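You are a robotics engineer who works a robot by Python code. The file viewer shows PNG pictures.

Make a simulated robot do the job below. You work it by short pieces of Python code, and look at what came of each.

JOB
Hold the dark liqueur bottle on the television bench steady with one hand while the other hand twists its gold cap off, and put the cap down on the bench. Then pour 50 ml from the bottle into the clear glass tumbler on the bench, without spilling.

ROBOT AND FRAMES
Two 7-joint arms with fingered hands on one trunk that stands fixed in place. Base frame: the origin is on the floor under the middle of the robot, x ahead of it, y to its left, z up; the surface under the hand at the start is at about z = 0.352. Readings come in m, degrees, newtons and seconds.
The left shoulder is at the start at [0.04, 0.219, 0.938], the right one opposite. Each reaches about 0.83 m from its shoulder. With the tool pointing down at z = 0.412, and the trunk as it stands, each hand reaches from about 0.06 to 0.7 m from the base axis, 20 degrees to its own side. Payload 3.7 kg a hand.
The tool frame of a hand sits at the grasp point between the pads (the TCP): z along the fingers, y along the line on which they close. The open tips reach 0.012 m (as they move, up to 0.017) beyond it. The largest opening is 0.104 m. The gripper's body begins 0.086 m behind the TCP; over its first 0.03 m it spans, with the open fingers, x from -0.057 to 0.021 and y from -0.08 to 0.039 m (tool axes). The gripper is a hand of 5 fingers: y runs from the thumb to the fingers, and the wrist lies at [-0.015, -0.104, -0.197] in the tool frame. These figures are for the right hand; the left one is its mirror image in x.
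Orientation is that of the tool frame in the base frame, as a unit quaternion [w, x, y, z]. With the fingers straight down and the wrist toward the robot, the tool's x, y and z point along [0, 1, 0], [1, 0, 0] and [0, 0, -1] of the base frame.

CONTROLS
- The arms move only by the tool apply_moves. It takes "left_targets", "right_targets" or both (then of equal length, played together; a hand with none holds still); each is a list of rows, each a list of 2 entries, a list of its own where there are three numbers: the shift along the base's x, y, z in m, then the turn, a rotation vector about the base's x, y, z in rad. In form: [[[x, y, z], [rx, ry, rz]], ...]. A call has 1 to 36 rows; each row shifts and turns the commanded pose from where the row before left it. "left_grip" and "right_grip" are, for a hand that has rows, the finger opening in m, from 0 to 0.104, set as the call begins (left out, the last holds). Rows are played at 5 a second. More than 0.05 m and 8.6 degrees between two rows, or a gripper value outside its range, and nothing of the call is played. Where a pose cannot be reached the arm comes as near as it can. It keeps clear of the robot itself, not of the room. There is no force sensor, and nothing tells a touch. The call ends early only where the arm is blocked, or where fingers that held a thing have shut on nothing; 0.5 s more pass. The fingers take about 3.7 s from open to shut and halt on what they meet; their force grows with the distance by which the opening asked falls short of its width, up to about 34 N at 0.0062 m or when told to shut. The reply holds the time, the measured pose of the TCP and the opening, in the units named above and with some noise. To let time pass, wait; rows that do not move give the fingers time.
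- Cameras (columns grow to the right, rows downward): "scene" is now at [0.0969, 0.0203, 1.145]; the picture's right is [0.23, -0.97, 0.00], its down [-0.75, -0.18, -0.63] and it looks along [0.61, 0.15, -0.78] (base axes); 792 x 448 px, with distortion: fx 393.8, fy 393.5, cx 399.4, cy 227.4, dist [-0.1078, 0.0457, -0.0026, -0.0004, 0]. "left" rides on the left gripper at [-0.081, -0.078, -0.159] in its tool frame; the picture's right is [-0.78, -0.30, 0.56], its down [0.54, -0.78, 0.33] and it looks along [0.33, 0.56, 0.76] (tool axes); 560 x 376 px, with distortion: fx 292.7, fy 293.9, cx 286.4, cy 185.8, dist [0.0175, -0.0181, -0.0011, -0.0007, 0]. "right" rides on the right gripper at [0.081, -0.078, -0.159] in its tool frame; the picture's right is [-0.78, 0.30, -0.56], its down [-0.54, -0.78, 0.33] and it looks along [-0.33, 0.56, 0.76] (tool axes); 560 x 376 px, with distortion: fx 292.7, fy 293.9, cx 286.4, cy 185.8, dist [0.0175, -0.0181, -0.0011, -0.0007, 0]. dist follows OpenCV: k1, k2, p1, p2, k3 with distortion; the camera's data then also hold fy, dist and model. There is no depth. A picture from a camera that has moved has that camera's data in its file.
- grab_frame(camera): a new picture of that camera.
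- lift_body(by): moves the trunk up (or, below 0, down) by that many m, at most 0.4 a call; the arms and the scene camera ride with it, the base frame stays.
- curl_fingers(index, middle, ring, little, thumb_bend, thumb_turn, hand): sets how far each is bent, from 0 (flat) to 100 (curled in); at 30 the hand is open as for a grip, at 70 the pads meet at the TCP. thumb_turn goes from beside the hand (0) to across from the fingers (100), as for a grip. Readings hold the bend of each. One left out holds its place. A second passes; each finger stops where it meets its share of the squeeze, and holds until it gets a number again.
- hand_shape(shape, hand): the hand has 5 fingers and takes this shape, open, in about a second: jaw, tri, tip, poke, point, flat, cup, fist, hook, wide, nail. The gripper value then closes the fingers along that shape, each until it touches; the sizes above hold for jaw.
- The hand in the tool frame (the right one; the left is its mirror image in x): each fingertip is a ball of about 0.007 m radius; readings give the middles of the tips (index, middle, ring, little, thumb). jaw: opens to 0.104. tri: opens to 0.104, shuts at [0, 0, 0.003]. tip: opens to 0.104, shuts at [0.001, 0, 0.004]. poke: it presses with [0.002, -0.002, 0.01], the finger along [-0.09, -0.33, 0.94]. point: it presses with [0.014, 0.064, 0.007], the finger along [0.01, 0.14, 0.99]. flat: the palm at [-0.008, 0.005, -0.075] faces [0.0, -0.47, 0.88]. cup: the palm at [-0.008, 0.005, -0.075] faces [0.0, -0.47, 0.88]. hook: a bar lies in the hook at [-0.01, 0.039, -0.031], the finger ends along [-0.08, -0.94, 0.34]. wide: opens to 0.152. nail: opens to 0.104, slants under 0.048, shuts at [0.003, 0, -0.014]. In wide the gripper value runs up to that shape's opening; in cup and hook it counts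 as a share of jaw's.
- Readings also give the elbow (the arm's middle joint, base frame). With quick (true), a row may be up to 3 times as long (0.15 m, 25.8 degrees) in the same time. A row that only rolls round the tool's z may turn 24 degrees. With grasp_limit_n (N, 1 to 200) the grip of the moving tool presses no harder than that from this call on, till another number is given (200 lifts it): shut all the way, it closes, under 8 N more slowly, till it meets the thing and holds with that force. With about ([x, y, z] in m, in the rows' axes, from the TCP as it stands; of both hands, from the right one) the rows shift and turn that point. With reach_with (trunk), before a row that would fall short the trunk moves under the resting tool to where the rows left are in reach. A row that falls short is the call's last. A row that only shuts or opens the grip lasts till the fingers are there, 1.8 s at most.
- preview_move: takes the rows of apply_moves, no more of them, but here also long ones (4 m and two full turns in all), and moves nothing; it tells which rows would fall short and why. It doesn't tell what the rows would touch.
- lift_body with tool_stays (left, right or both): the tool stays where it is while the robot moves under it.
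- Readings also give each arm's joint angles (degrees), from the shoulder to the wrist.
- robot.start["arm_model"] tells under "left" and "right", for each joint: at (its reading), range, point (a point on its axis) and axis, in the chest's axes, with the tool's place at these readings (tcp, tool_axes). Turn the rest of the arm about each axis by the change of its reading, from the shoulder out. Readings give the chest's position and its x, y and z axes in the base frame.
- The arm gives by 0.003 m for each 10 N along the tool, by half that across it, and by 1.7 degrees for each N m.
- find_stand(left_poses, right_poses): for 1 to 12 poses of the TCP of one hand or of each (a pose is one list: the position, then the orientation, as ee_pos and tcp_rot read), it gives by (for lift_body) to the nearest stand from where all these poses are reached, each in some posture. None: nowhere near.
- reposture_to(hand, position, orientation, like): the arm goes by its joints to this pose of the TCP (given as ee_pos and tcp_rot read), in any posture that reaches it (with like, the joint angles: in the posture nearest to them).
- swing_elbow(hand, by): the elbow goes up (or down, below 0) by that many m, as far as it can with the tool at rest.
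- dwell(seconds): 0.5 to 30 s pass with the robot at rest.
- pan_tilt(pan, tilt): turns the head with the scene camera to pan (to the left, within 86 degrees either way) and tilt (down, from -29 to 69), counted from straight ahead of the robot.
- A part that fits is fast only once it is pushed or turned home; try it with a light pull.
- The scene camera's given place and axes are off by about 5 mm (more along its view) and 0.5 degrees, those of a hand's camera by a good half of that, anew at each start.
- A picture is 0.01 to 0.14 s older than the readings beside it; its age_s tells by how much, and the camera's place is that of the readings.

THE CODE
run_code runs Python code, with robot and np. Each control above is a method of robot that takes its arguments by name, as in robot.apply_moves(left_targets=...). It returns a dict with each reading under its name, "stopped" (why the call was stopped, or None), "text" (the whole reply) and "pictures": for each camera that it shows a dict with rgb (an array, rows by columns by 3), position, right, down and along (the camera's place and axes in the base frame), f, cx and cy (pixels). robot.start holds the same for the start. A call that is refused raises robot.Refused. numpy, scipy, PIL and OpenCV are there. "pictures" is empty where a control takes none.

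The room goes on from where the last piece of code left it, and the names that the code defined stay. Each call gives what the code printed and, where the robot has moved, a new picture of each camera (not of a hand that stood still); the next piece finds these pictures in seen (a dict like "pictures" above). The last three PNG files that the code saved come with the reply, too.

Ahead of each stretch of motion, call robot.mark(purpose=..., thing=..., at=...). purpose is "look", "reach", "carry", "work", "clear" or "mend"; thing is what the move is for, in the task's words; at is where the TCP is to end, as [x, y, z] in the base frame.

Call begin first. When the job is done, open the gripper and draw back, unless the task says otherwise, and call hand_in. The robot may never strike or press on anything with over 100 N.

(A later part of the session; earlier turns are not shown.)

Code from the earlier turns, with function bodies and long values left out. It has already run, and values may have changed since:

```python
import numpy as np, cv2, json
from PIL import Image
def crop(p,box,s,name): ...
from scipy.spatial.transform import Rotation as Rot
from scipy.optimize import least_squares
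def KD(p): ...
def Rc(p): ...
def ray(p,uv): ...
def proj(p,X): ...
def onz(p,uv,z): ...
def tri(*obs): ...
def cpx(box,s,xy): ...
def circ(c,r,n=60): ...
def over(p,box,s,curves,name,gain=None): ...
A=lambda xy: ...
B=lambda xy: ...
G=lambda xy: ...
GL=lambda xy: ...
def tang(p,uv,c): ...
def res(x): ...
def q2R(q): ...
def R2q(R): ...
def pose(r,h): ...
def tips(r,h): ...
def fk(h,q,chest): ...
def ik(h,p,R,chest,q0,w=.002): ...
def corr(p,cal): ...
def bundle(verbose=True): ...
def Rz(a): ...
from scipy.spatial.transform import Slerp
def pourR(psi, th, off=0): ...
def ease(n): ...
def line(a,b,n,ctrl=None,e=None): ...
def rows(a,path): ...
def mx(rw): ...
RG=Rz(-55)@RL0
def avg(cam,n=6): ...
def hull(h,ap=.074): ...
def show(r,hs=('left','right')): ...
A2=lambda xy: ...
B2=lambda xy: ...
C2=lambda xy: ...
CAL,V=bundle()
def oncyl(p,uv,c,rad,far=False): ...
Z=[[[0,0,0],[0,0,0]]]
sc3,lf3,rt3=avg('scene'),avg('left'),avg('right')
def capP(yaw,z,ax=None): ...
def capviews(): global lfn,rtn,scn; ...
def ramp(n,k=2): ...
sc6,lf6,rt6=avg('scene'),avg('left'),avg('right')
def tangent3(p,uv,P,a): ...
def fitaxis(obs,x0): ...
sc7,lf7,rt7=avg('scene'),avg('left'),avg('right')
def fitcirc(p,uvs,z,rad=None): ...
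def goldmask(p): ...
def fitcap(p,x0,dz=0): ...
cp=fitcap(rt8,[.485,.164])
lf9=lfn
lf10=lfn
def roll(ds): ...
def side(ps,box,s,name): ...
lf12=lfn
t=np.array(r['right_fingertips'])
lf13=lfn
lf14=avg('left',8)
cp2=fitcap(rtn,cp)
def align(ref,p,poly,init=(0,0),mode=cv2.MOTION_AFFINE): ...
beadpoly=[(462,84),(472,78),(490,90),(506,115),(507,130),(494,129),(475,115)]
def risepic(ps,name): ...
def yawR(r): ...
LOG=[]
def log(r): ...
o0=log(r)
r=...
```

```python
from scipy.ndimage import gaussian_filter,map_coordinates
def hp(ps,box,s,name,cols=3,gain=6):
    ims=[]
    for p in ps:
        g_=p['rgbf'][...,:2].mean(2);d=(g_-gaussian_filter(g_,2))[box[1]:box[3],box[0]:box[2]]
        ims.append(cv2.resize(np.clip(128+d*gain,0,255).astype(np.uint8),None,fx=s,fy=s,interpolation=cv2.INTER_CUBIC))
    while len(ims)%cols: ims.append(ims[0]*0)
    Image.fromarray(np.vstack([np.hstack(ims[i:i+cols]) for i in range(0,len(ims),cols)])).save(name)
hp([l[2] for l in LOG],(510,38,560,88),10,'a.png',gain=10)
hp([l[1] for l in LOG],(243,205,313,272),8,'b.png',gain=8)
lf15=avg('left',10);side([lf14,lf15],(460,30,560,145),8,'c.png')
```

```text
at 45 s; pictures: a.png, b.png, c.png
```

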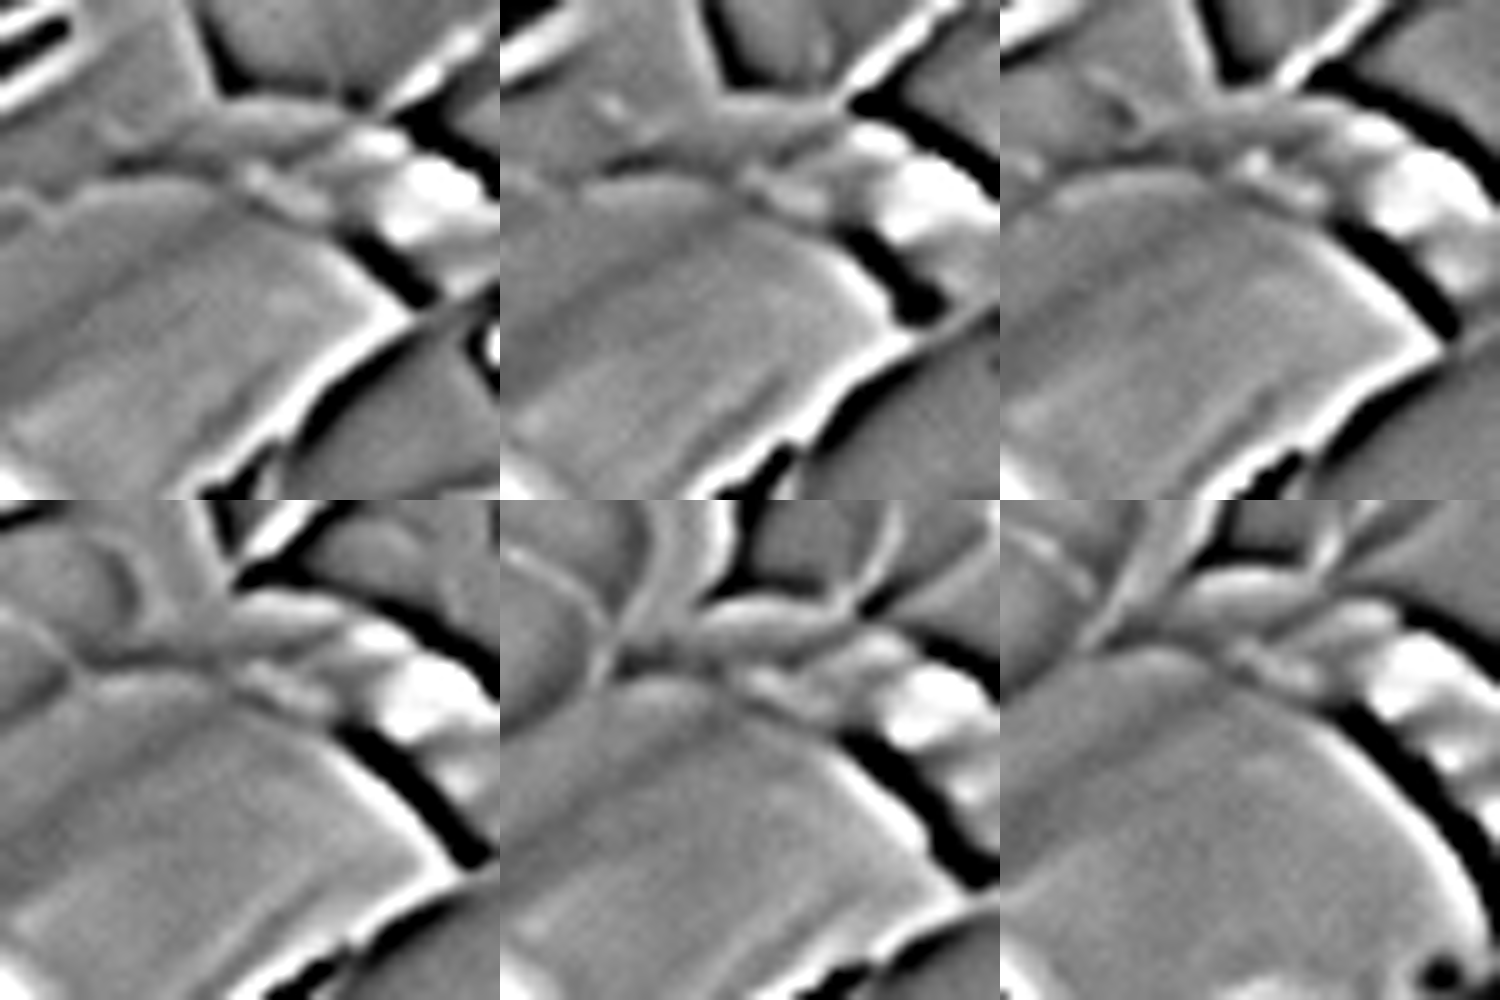

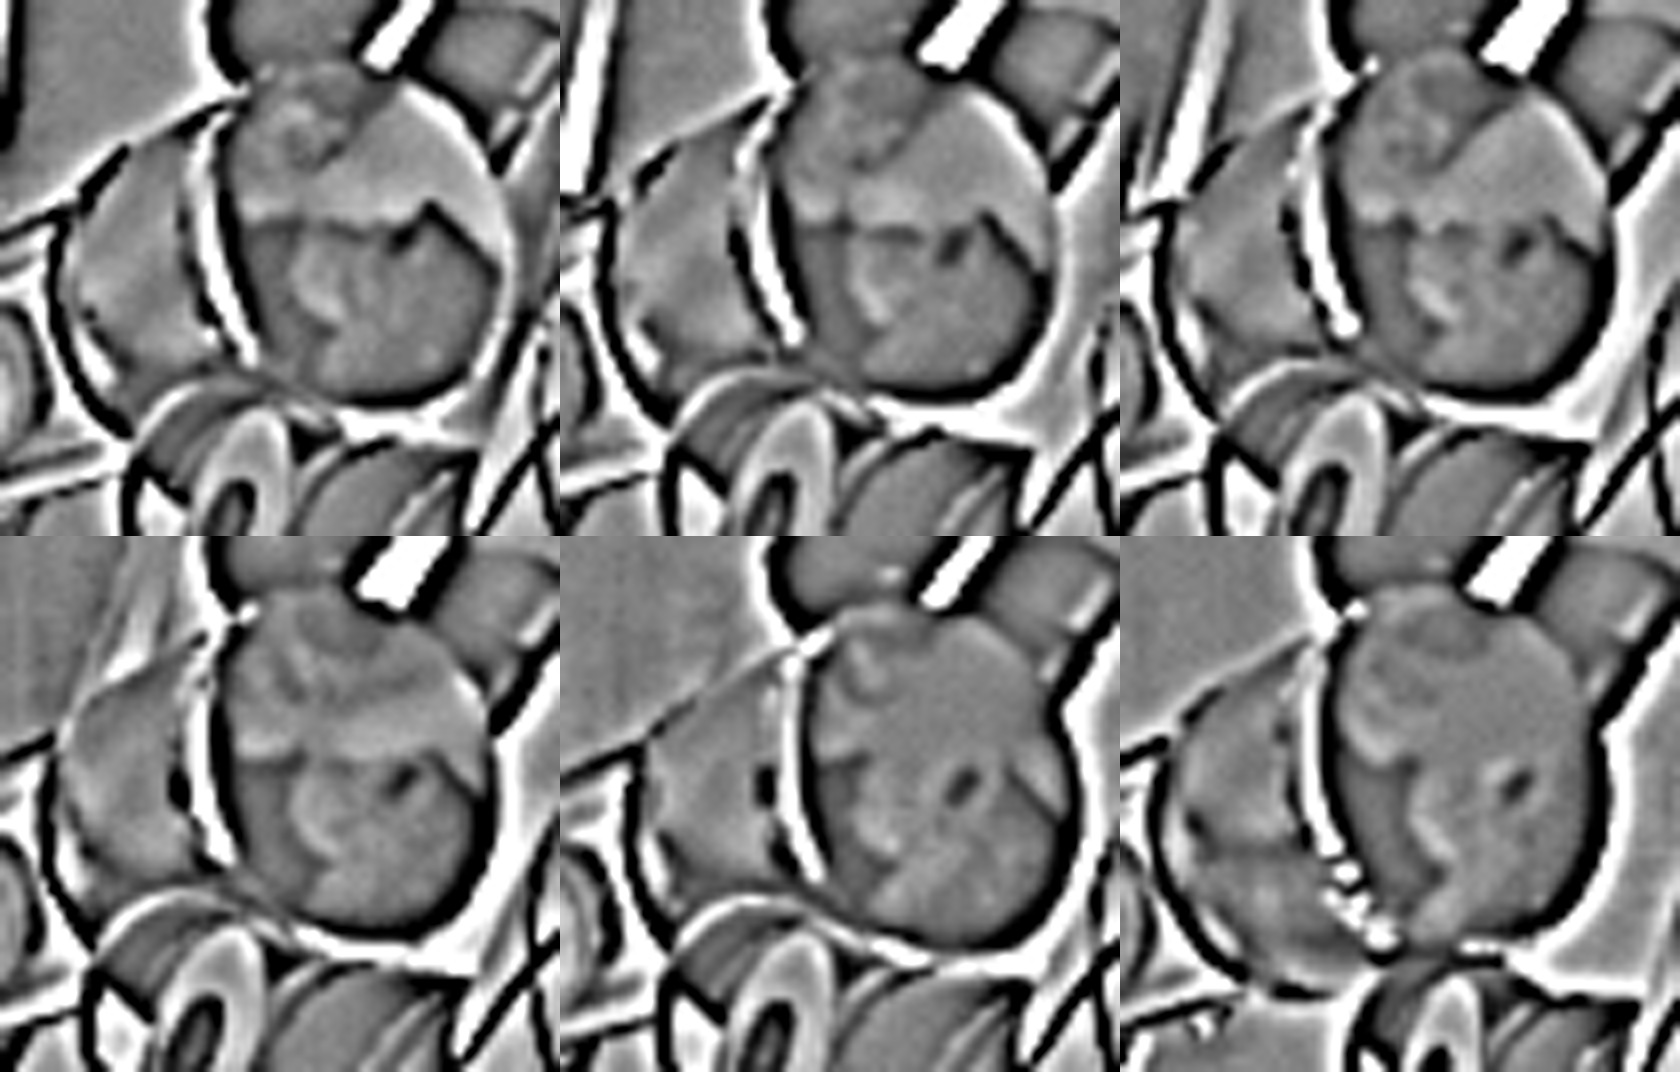

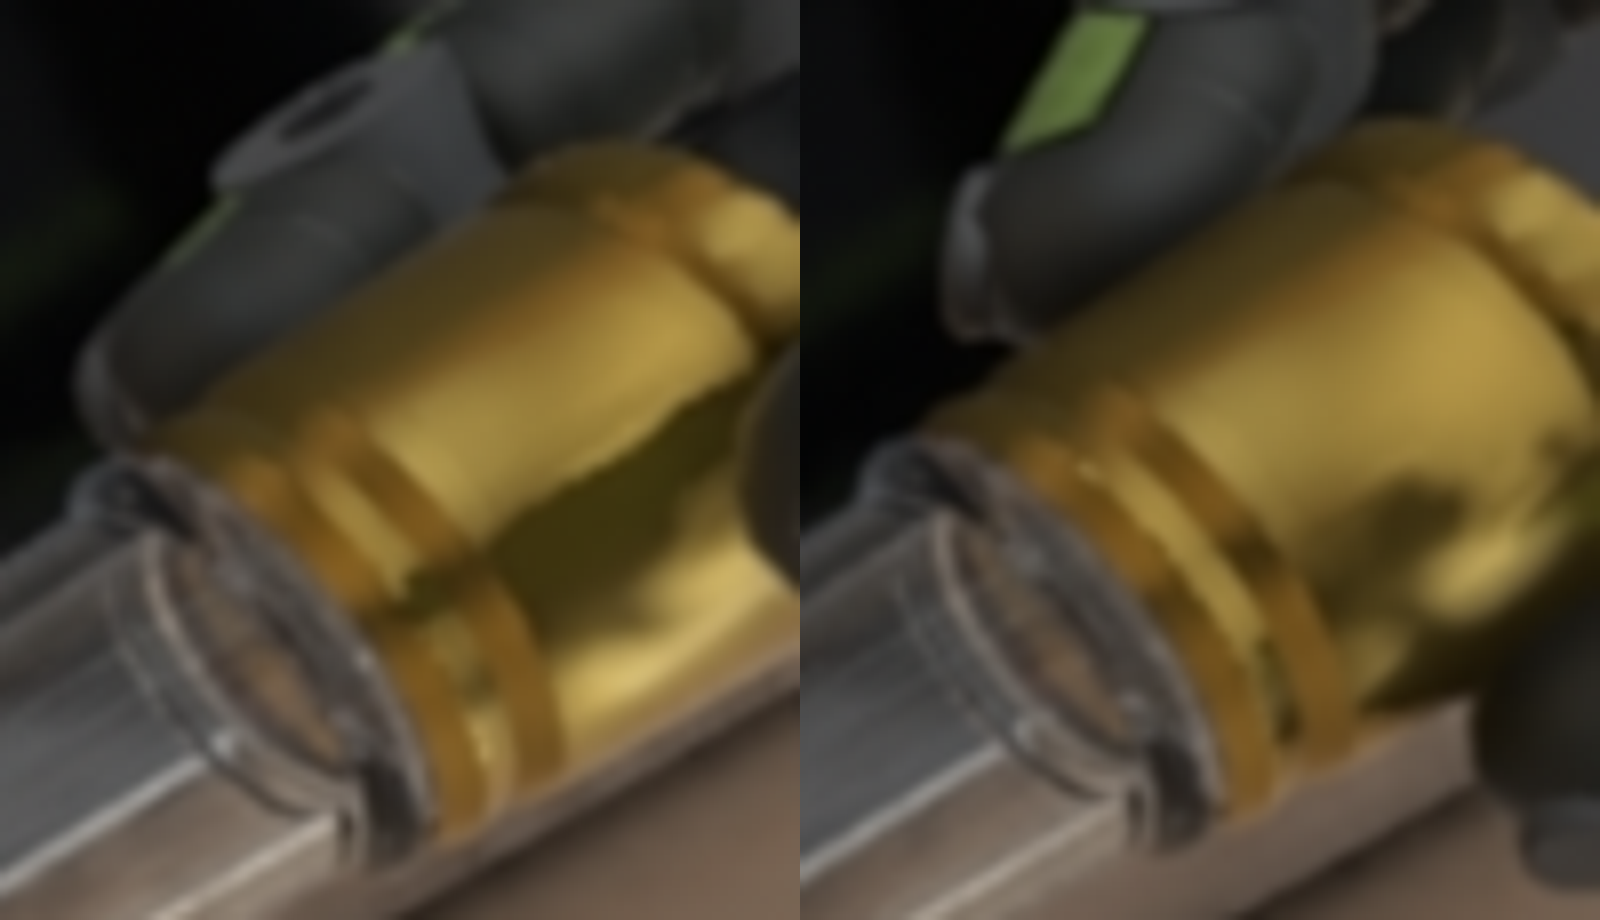

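```python
hp([lf3,lf7,lf9,lf12,lf14,lf15],(510,34,560,94),10,'a.png',gain=7)
side([lf3,lf7,lf12,lf15],(515,34,560,100),10,'b.png')
side([lf6],(440,5,555,115),9,'c.png')
```

```text
at 45 s; pictures: a.png, b.png, c.png
```

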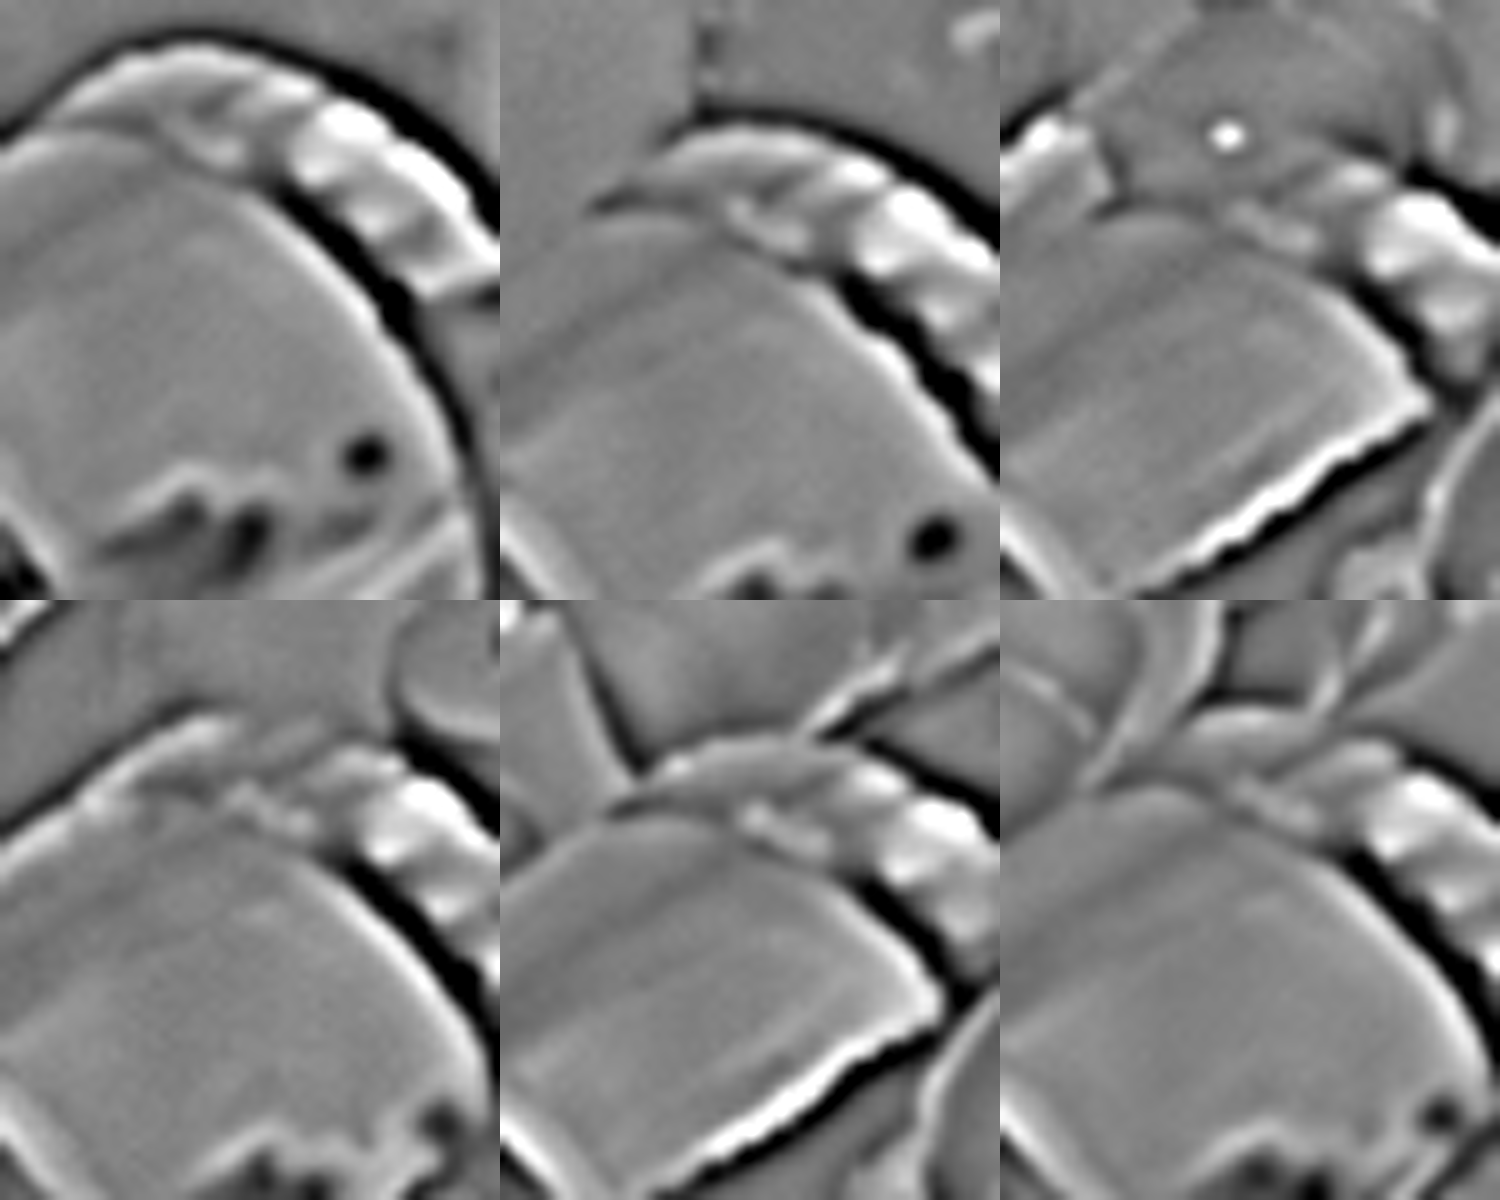

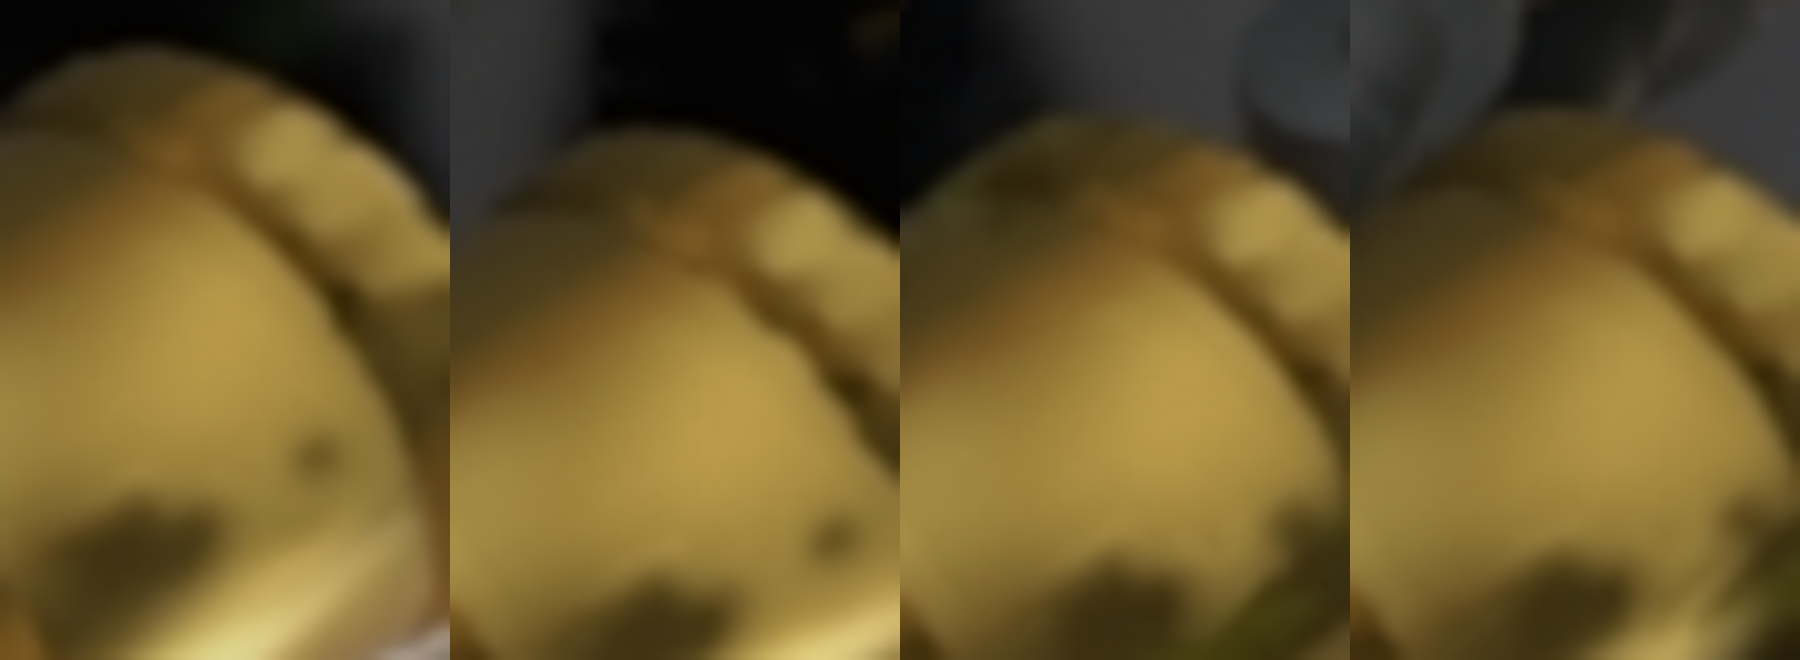

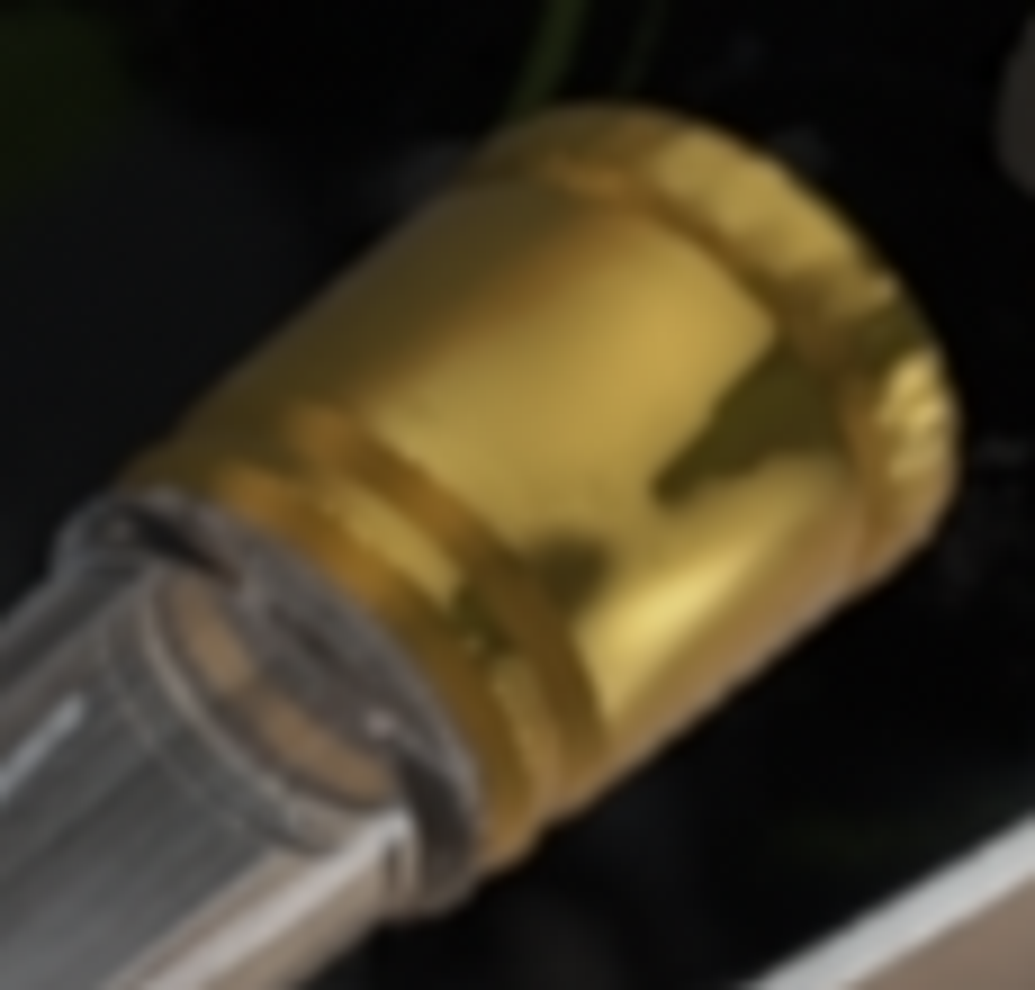

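```python
def shift(ref,p,poly,init=(0,0)):
    m=np.zeros((376,560),np.uint8);cv2.fillPoly(m,[np.array(poly,np.int32)],1);ys,xs=np.nonzero(m)
    x=np.r_[init,1,0.]
    for sg in(2,.6):
        a0=gaussian_filter(ref['rgbf'],(sg,sg,0))[ys,xs];a1=gaussian_filter(p['rgbf'],(sg,sg,0))
        x=least_squares(lambda x:np.concatenate([map_coordinates(a1[...,k],[ys+x[1],xs+x[0]],order=1)*x[2]+x[3]-a0[:,k] for k in range(3)]),x+[.01,.01,0,0],loss='soft_l1',f_scale=3).x
    return x[:2]
glass=[(474,95),(480,93),(491,101),(500,112),(505,124),(505,133),(497,133),(480,115)]
d=np.array([np.cos(np.radians(-30)),np.sin(np.radians(-30))]);n_=np.array([-d[1],d[0]])
def prof(p,init=(0,0)):
    s=shift(lf14,p,glass,init);o=np.array([497,110.])+s;t=np.arange(-10,30,.1);out=[]
    for k in(-8,-6,-4,8,10,12):
        xy=o+n_*k+t[:,None]*d;v=np.array([map_coordinates(p['rgbf'][...,j],[xy[:,1],xy[:,0]],order=3) for j in range(3)])
        sat=(v[0]-v[2])/v[0];i=np.argmax((sat>.48)&(t>0));out.append(t[i])
    return s.round(2),np.round(out,1),round(np.mean(out),2)
for nm,p,i0 in [('lf3',lf3,(-5,-8)),('lf7',lf7,(0,0)),('lf9',lf9,(0,0)),('lf10',lf10,(0,0)),('lf12',lf12,(0,0)),('lf14',lf14,(0,0))]+[('log%d'%i,l[2],(0,0)) for i,l in enumerate(LOG)]+[('lf15',lf15,(0,0))]: print(nm,prof(p,i0))
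```

```text
lf3 (array([-5.52, -8.44]), array([5.5, 5.8, 6.3, 8. , 7.9, 7.7]), np.float64(6.87))
lf7 (array([-1.17, -0.57]), array([5.5, 5.9, 6.3, 8. , 7.8, 7.6]), np.float64(6.85))
lf9 (array([-0.85, -0.4 ]), array([5.6, 5.9, 6.3, 7.9, 7.7, 7.5]), np.float64(6.82))
lf10 (array([-0.6, -0.4]), array([5.6, 5.8, 6.3, 7.8, 7.7, 7.7]), np.float64(6.82))
lf12 (array([-1.67, -1.76]), array([5.5, 5.7, 6.2, 7.7, 7.7, 7.7]), np.float64(6.75))
lf14 (array([-0.,  0.]), array([5.7, 6. , 6.5, 8.1, 7.9, 7.8]), np.float64(7.0))
log0 (array([-0.07, -0.  ]), array([5.7, 6. , 6.5, 8.1, 7.8, 7.7]), np.float64(6.97))
log1 (array([-0.3 , -0.19]), array([5.8, 6. , 6.5, 8. , 7.8, 7.8]), np.float64(6.98))
log2 (array([-0.59, -0.67]), array([5.7, 6. , 6.4, 8.1, 8.1, 8. ]), np.float64(7.05))
log3 (array([-0.36, -0.44]), array([5.7, 6.1, 6.5, 8. , 8. , 7.8]), np.float64(7.02))
log4 (array([-0.04,  0.11]), array([5.7, 6. , 6.5, 8. , 7.9, 7.8]), np.float64(6.98))
log5 (array([-1.28, -2.43]), array([5.7, 5.9, 6.3, 7.9, 7.9, 7.8]), np.float64(6.92))
lf15 (array([-1.28, -2.43]), array([5.6, 5.9, 6.3, 7.9, 7.9, 7.8]), np.float64(6.9))
at 45 s; pictures: none, as the robot has not moved
```

```python
RR0=np.array([[0,0,1],[0,-1,0],[1,0,0.]]).T
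axis=np.array([.485,.165]);cw=np.array([0,-.001,-.055])
def wrapP(phi,z=.5935,cw_=None,ax=None):
    R=Rz(phi)@RR0;return (np.r_[axis if ax is None else ax,z]-R@(cw if cw_ is None else cw_),R)
ch=np.array(r['chest position']);q=np.array(r['right_joint angles'])
for phi in(40,55,70,90,110,125,135,145):
    p,R=wrapP(phi);q,e=ik('right',p,R,ch,q);print(phi,p,q.round(0),round(e,1),fk('right',q,ch)[2][[3,5]].round(2).tolist())
b=pose(r,'right');W=wrapP(60)
sl=Slerp([0,1],Rot.from_matrix([b[1],W[1]]));c0=(np.r_[axis,.5935]-b[0])@b[1]
path=[]
for s in ramp(15):
    R=sl(min(s,1)).as_matrix();path.append((np.r_[axis,.5935]-R@(c0+(cw-c0)*s*s),R))
rw=rows(b,path);print(mx(rw))
print(robot.preview_move(right_targets=rw+rows(W,[wrapP(a) for a in range(68,133,8)]))['text'])
```

```text
40 [0.5278 0.1996 0.5935] [ 18. -21. -52.  70. -81. -53. 170.] 2.9 [[0.14, -0.09, 0.56], [0.31, 0.15, 0.58]]
55 [0.5174 0.2095 0.5935] [ 20. -13. -54.  77. -70. -39. 166.] 0.0 [[0.15, -0.13, 0.55], [0.32, 0.11, 0.58]]
70 [0.5048 0.2163 0.5935] [ 25.  -4. -59.  82. -54. -28. 162.] 0.0 [[0.18, -0.18, 0.56], [0.34, 0.07, 0.58]]
90 [0.486  0.22   0.5935] [ 36.   5. -66.  80. -43.  -9. 168.] 0.0 [[0.23, -0.23, 0.59], [0.38, 0.02, 0.58]]
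110 [0.4671 0.217  0.5935] [ 43.   7. -67.  71. -39.  18. 170.] 0.0 [[0.26, -0.24, 0.61], [0.44, -0.0, 0.58]]
125 [0.4543 0.2106 0.5935] [ 48.   3. -67.  58. -36.  40. 168.] 0.0 [[0.28, -0.22, 0.63], [0.48, -0.01, 0.58]]
135 [0.4468 0.2046 0.5935] [ 52.  -1. -67.  45. -35.  56. 166.] 0.0 [[0.3, -0.19, 0.65], [0.51, -0.01, 0.58]]
145 [0.4405 0.1974 0.5935] [ 58. -11. -67.  24. -34.  75. 162.] 0.0 [[0.31, -0.14, 0.68], [0.54, -0.0, 0.58]]
(np.float64(0.009736175611325172), np.float64(7.677807892634309))
every row is in reach
right fingertips at the last pose, as now bent (base frame): [[0.46, 0.223, 0.602], [0.459, 0.223, 0.583], [0.49, 0.156, 0.567], [0.493, 0.152, 0.555], [0.435, 0.198, 0.583]]
at 45 s; pictures: scene
```

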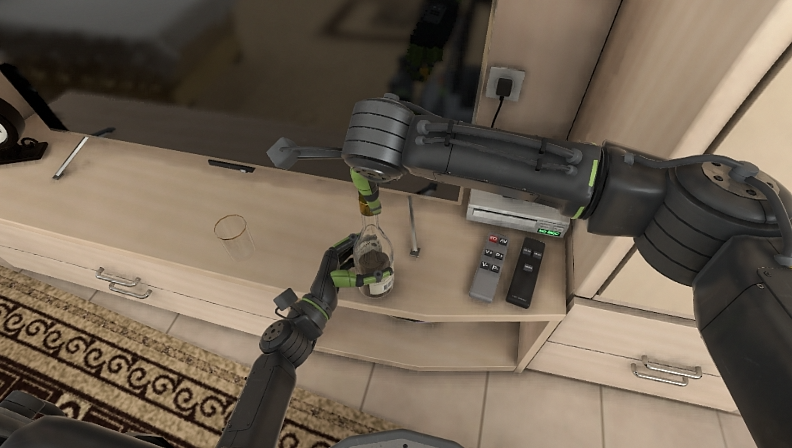

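```python
robot.mark(purpose="mend",thing="gold cap",at=W[0].tolist())
r=robot.hand_shape(shape='jaw',hand='right');show(r,['right'])
if r['right_finger_gap']>.06 and r['right_bend'][2]<55:
    r=robot.apply_moves(right_targets=rw,right_grip=.09,grasp_limit_n=200);show(r);print(W[0])
scn,lfn,rtn=avg('scene',3),avg('left',4),avg('right',4)
cv=[circ([*axis,V['ztop']],.015),circ([*axis,V['zbot']],.015)]
over(corr(scn,CAL),(300,150,440,310),6,cv+[tips(r,'right')],'a.png')
over(corr(lfn,CAL),(360,0,560,250),4,cv+[tips(r,'right')],'b.png')
over(corr(rtn,CAL),(220,100,480,360),4,cv+[tips(r,'right')],'c.png')
```

```text
t 45.5 stopped None
right [0.486, 0.1654, 0.5983] [0.0, 0.575, 0.818, 0.003] gap 0.0956 bend [32.0, 32.0, 36.0, 45.0, 34.0, 98.0] 
  tips [[0.0062, 0.0556, 0.004], [-0.0119, 0.0559, 0.0053], [-0.0276, 0.0509, 0.0022], [-0.0425, 0.0432, -0.014], [0.0005, -0.0566, 0.0022]] 
  q [82.6, -4.0, -90.1, 82.2, 47.8, -75.3, 71.5] elbow [0.3509, -0.177, 0.7955]
t 49.0 stopped None
left [0.4926, 0.1563, 0.4489] [0.628, 0.327, 0.626, -0.327] gap 0.0612 bend [46.0, 48.0, 48.0, 47.0, 40.0, 100.0] 
  tips [[-0.0102, 0.0354, 0.0064], [0.0114, 0.0351, 0.0049], [0.0274, 0.0365, 0.0], [0.0409, 0.0385, -0.0115], [0.0052, -0.0388, 0.004]] 
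  q [-7.6, -0.5, 7.8, 83.4, 117.1, -29.4, -29.8] elbow [0.0198, 0.2197, 0.5229]
right [0.5131, 0.2129, 0.5938] [-0.351, 0.613, 0.357, 0.612] gap 0.0895 bend [36.0, 36.0, 35.0, 36.0, 35.0, 98.0] 
  tips [[0.0055, 0.0522, 0.0041], [-0.0109, 0.0522, 0.004], [-0.027, 0.0528, -0.0002], [-0.0431, 0.0522, -0.0176], [-0.0007, -0.0528, 0.003]] 
  q [30.0, -5.0, -67.7, 78.3, -59.7, -44.3, 173.3] elbow [0.2065, -0.1758, 0.5686]
[0.5134 0.2121 0.5935]
at 49 s; pictures: scene, right, a.png, b.png, c.png
```

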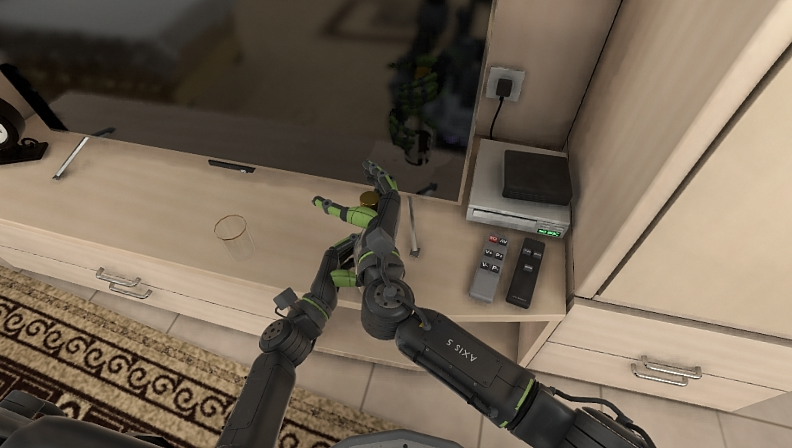

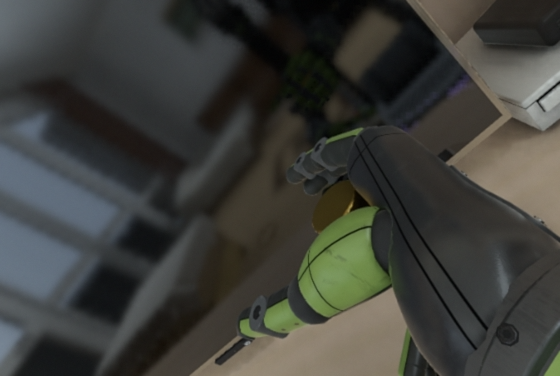

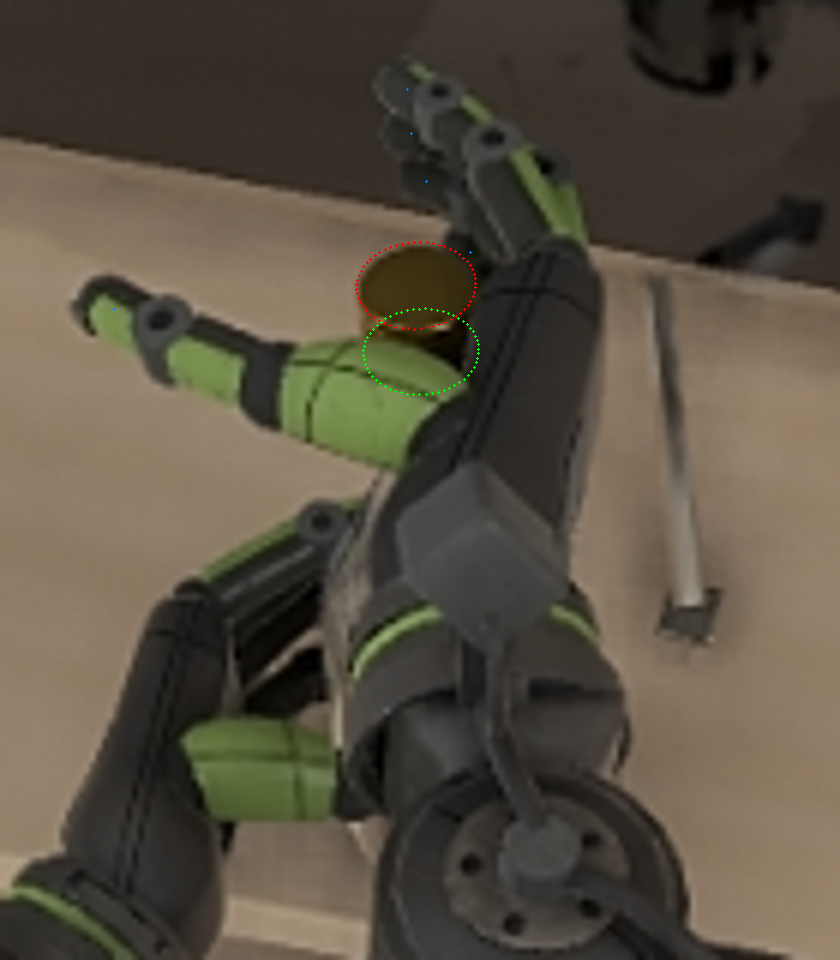

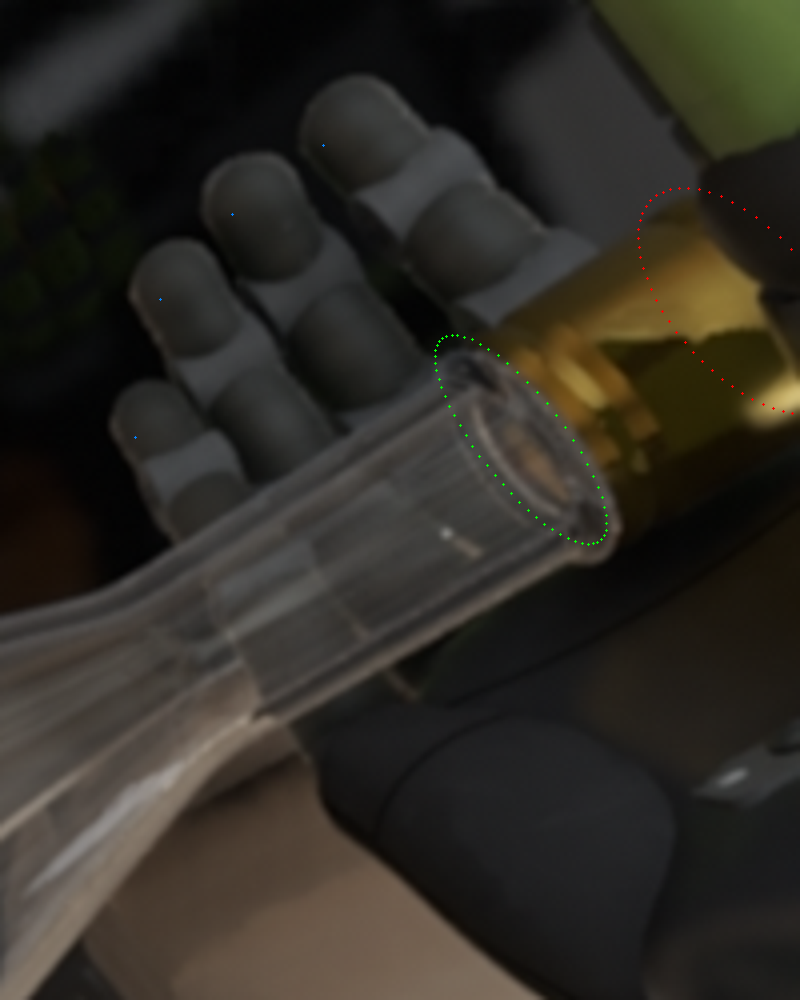

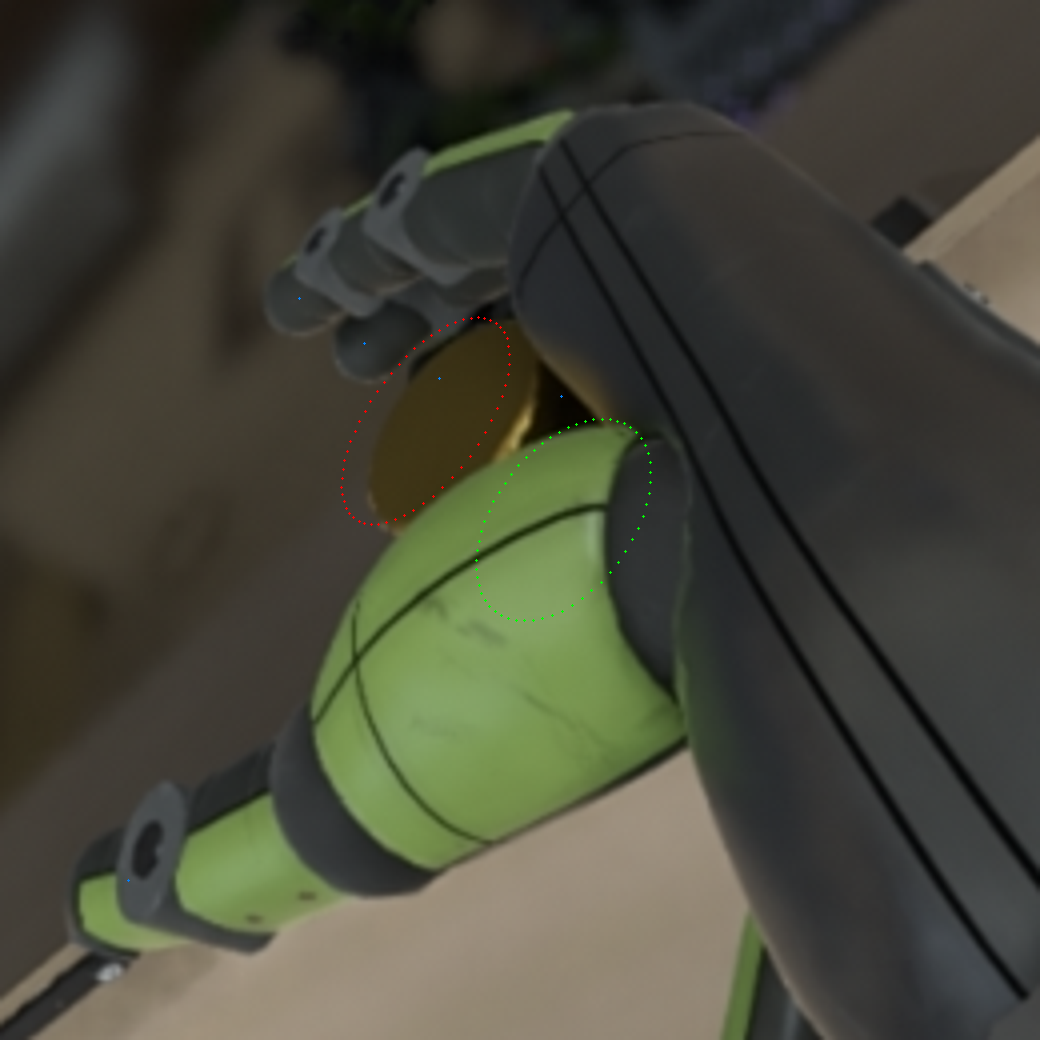

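```python
robot.mark(purpose="reach",thing="gold cap",at=W[0].tolist())
r=robot.curl_fingers(index=100,middle=100,hand='right');show(r)
def wviews():
    global scn,lfn,rtn
    scn,lfn,rtn=avg('scene',3),avg('left',4),avg('right',4)
    over(corr(scn,CAL),(300,150,440,290),6,cv+[tips(r,'right')],'a.png')
    over(corr(lfn,CAL),(400,0,560,200),5,cv+[tips(r,'right')],'b.png')
    over(corr(rtn,CAL),(220,100,440,320),4,cv+[tips(r,'right')],'c.png')
wviews()
```

```text
t 50.3 stopped None
left [0.4925, 0.1563, 0.4489] [0.628, 0.327, 0.626, -0.327] gap 0.0612 bend [46.0, 48.0, 48.0, 47.0, 40.0, 100.0] 
  tips [[-0.0102, 0.0354, 0.0064], [0.0114, 0.0351, 0.0049], [0.0274, 0.0365, 0.0], [0.0409, 0.0385, -0.0115], [0.0052, -0.0388, 0.004]] 
  q [-7.6, -0.5, 7.8, 83.4, 117.1, -29.4, -29.8] elbow [0.0198, 0.2197, 0.5229]
right [0.5135, 0.2129, 0.5941] [-0.35, 0.613, 0.358, 0.612] gap 0.0294 bend [79.0, 80.0, 35.0, 36.0, 35.0, 98.0] 
  tips [[0.0053, -0.0116, -0.0126], [-0.0099, -0.0066, -0.0167], [-0.027, 0.0528, -0.0002], [-0.0431, 0.0522, -0.0176], [-0.0007, -0.0528, 0.003]] 
  q [30.1, -5.1, -67.7, 78.3, -59.6, -44.5, 173.1] elbow [0.2065, -0.1758, 0.5686]
at 50 s; pictures: scene, right, a.png, b.png, c.png
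```

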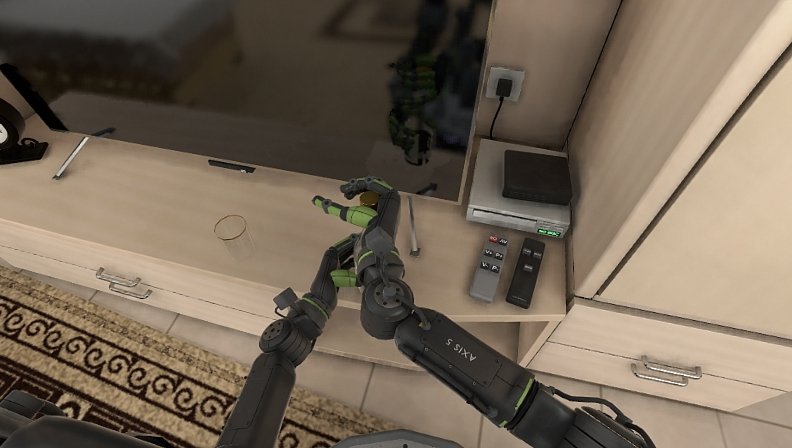

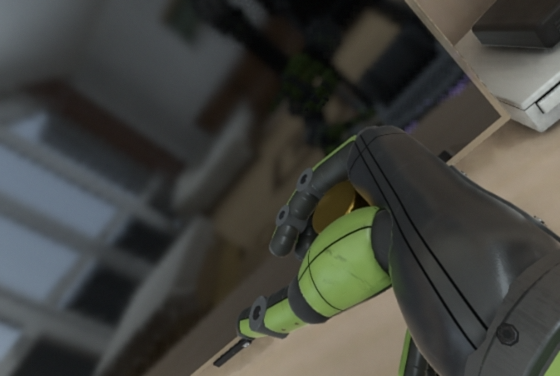

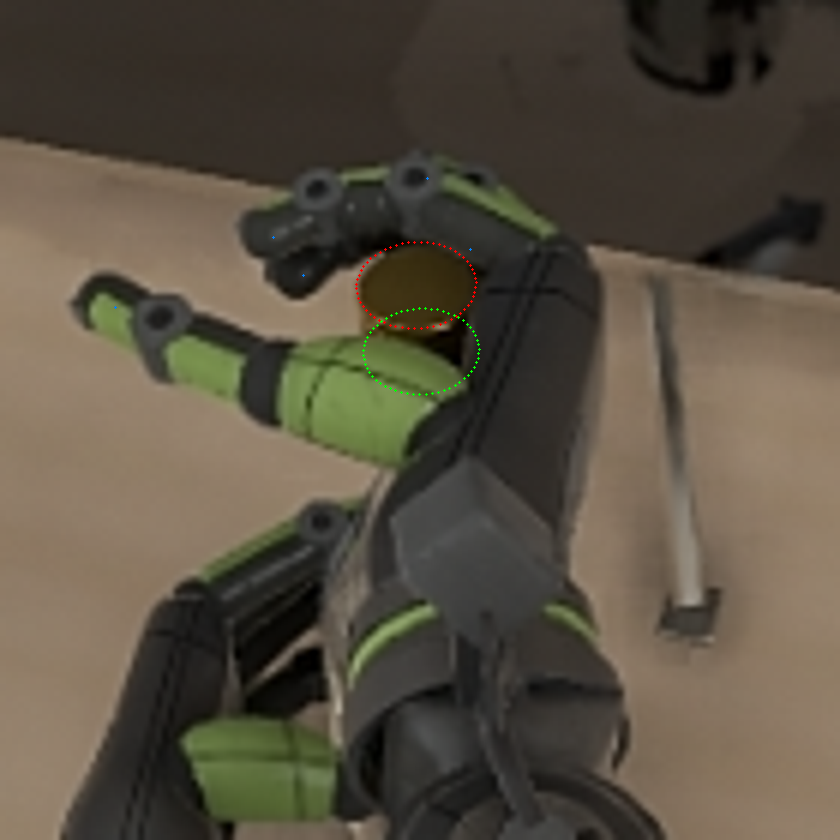

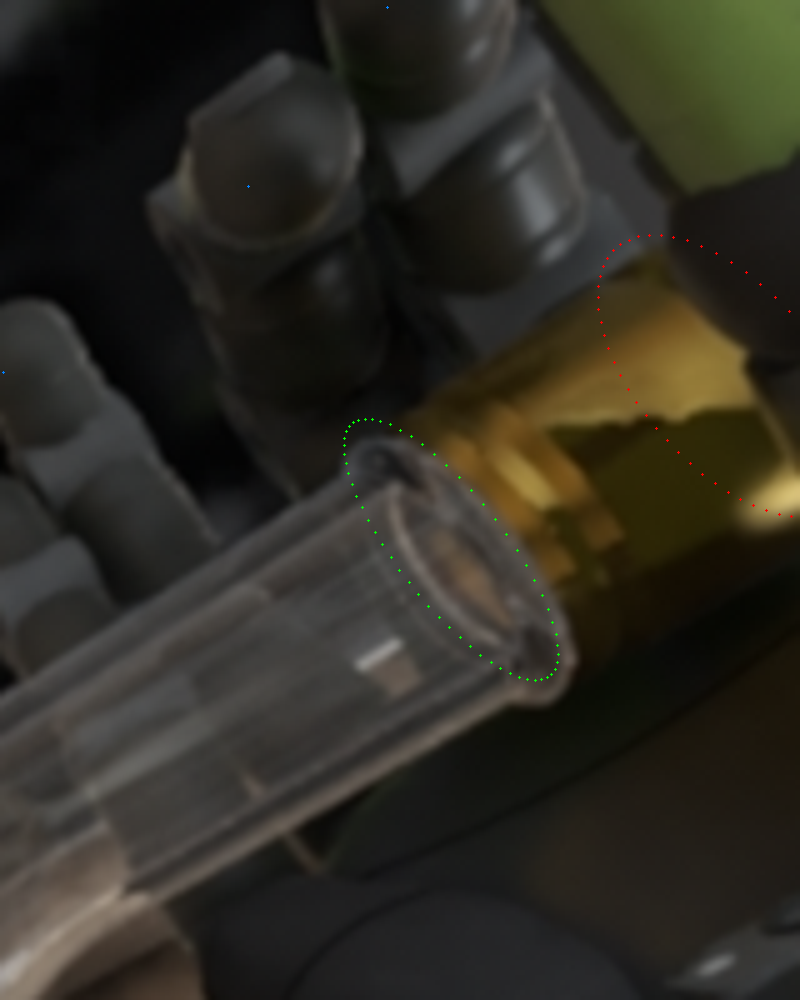

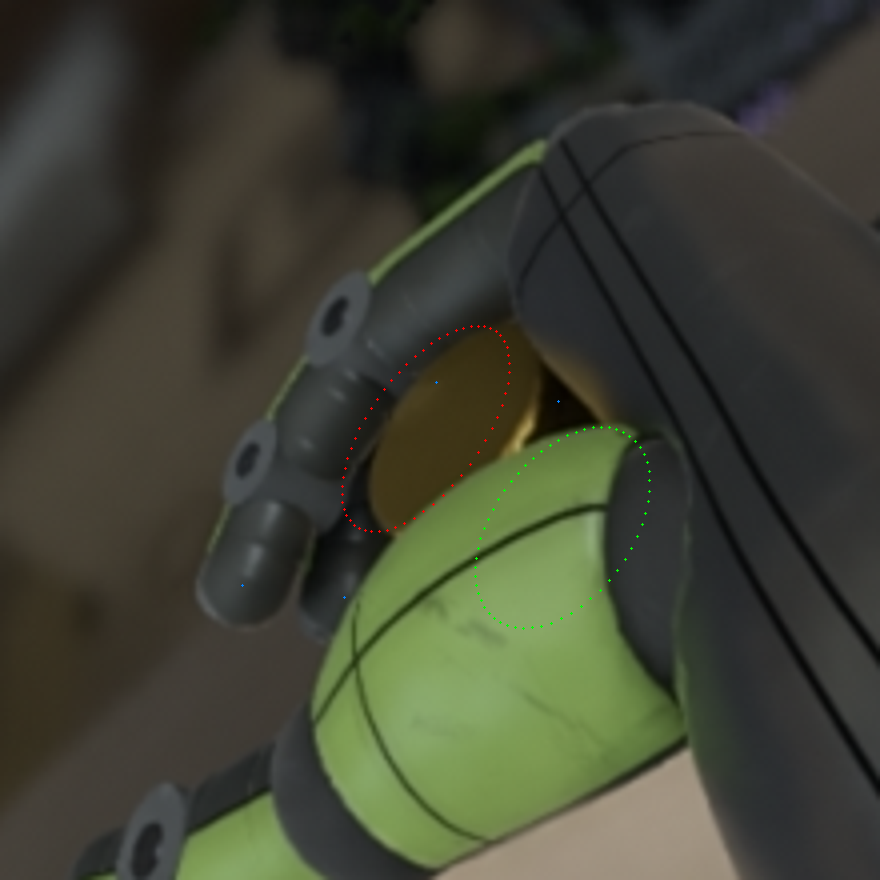

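```python
r=robot.dwell(seconds=.6);show(r);wviews()
```

```text
t 50.9 stopped None
left [0.4925, 0.1563, 0.4489] [0.628, 0.327, 0.626, -0.327] gap 0.0612 bend [46.0, 48.0, 48.0, 47.0, 40.0, 100.0] 
  tips [[-0.0102, 0.0354, 0.0064], [0.0114, 0.0351, 0.0049], [0.0274, 0.0365, 0.0], [0.0409, 0.0385, -0.0115], [0.0052, -0.0388, 0.004]] 
  q [-7.6, -0.5, 7.8, 83.4, 117.1, -29.4, -29.8] elbow [0.0198, 0.2197, 0.5229]
right [0.5136, 0.2129, 0.594] [-0.35, 0.613, 0.358, 0.612] gap 0.0303 bend [85.0, 91.0, 35.0, 36.0, 35.0, 98.0] 
  tips [[0.0045, -0.0173, -0.0235], [-0.0101, -0.0197, -0.0395], [-0.027, 0.0528, -0.0002], [-0.0431, 0.0522, -0.0176], [-0.0007, -0.0528, 0.003]] 
  q [30.1, -5.1, -67.7, 78.3, -59.6, -44.5, 173.1] elbow [0.2065, -0.1758, 0.5686]
at 51 s; pictures: scene, a.png, b.png, c.png
```

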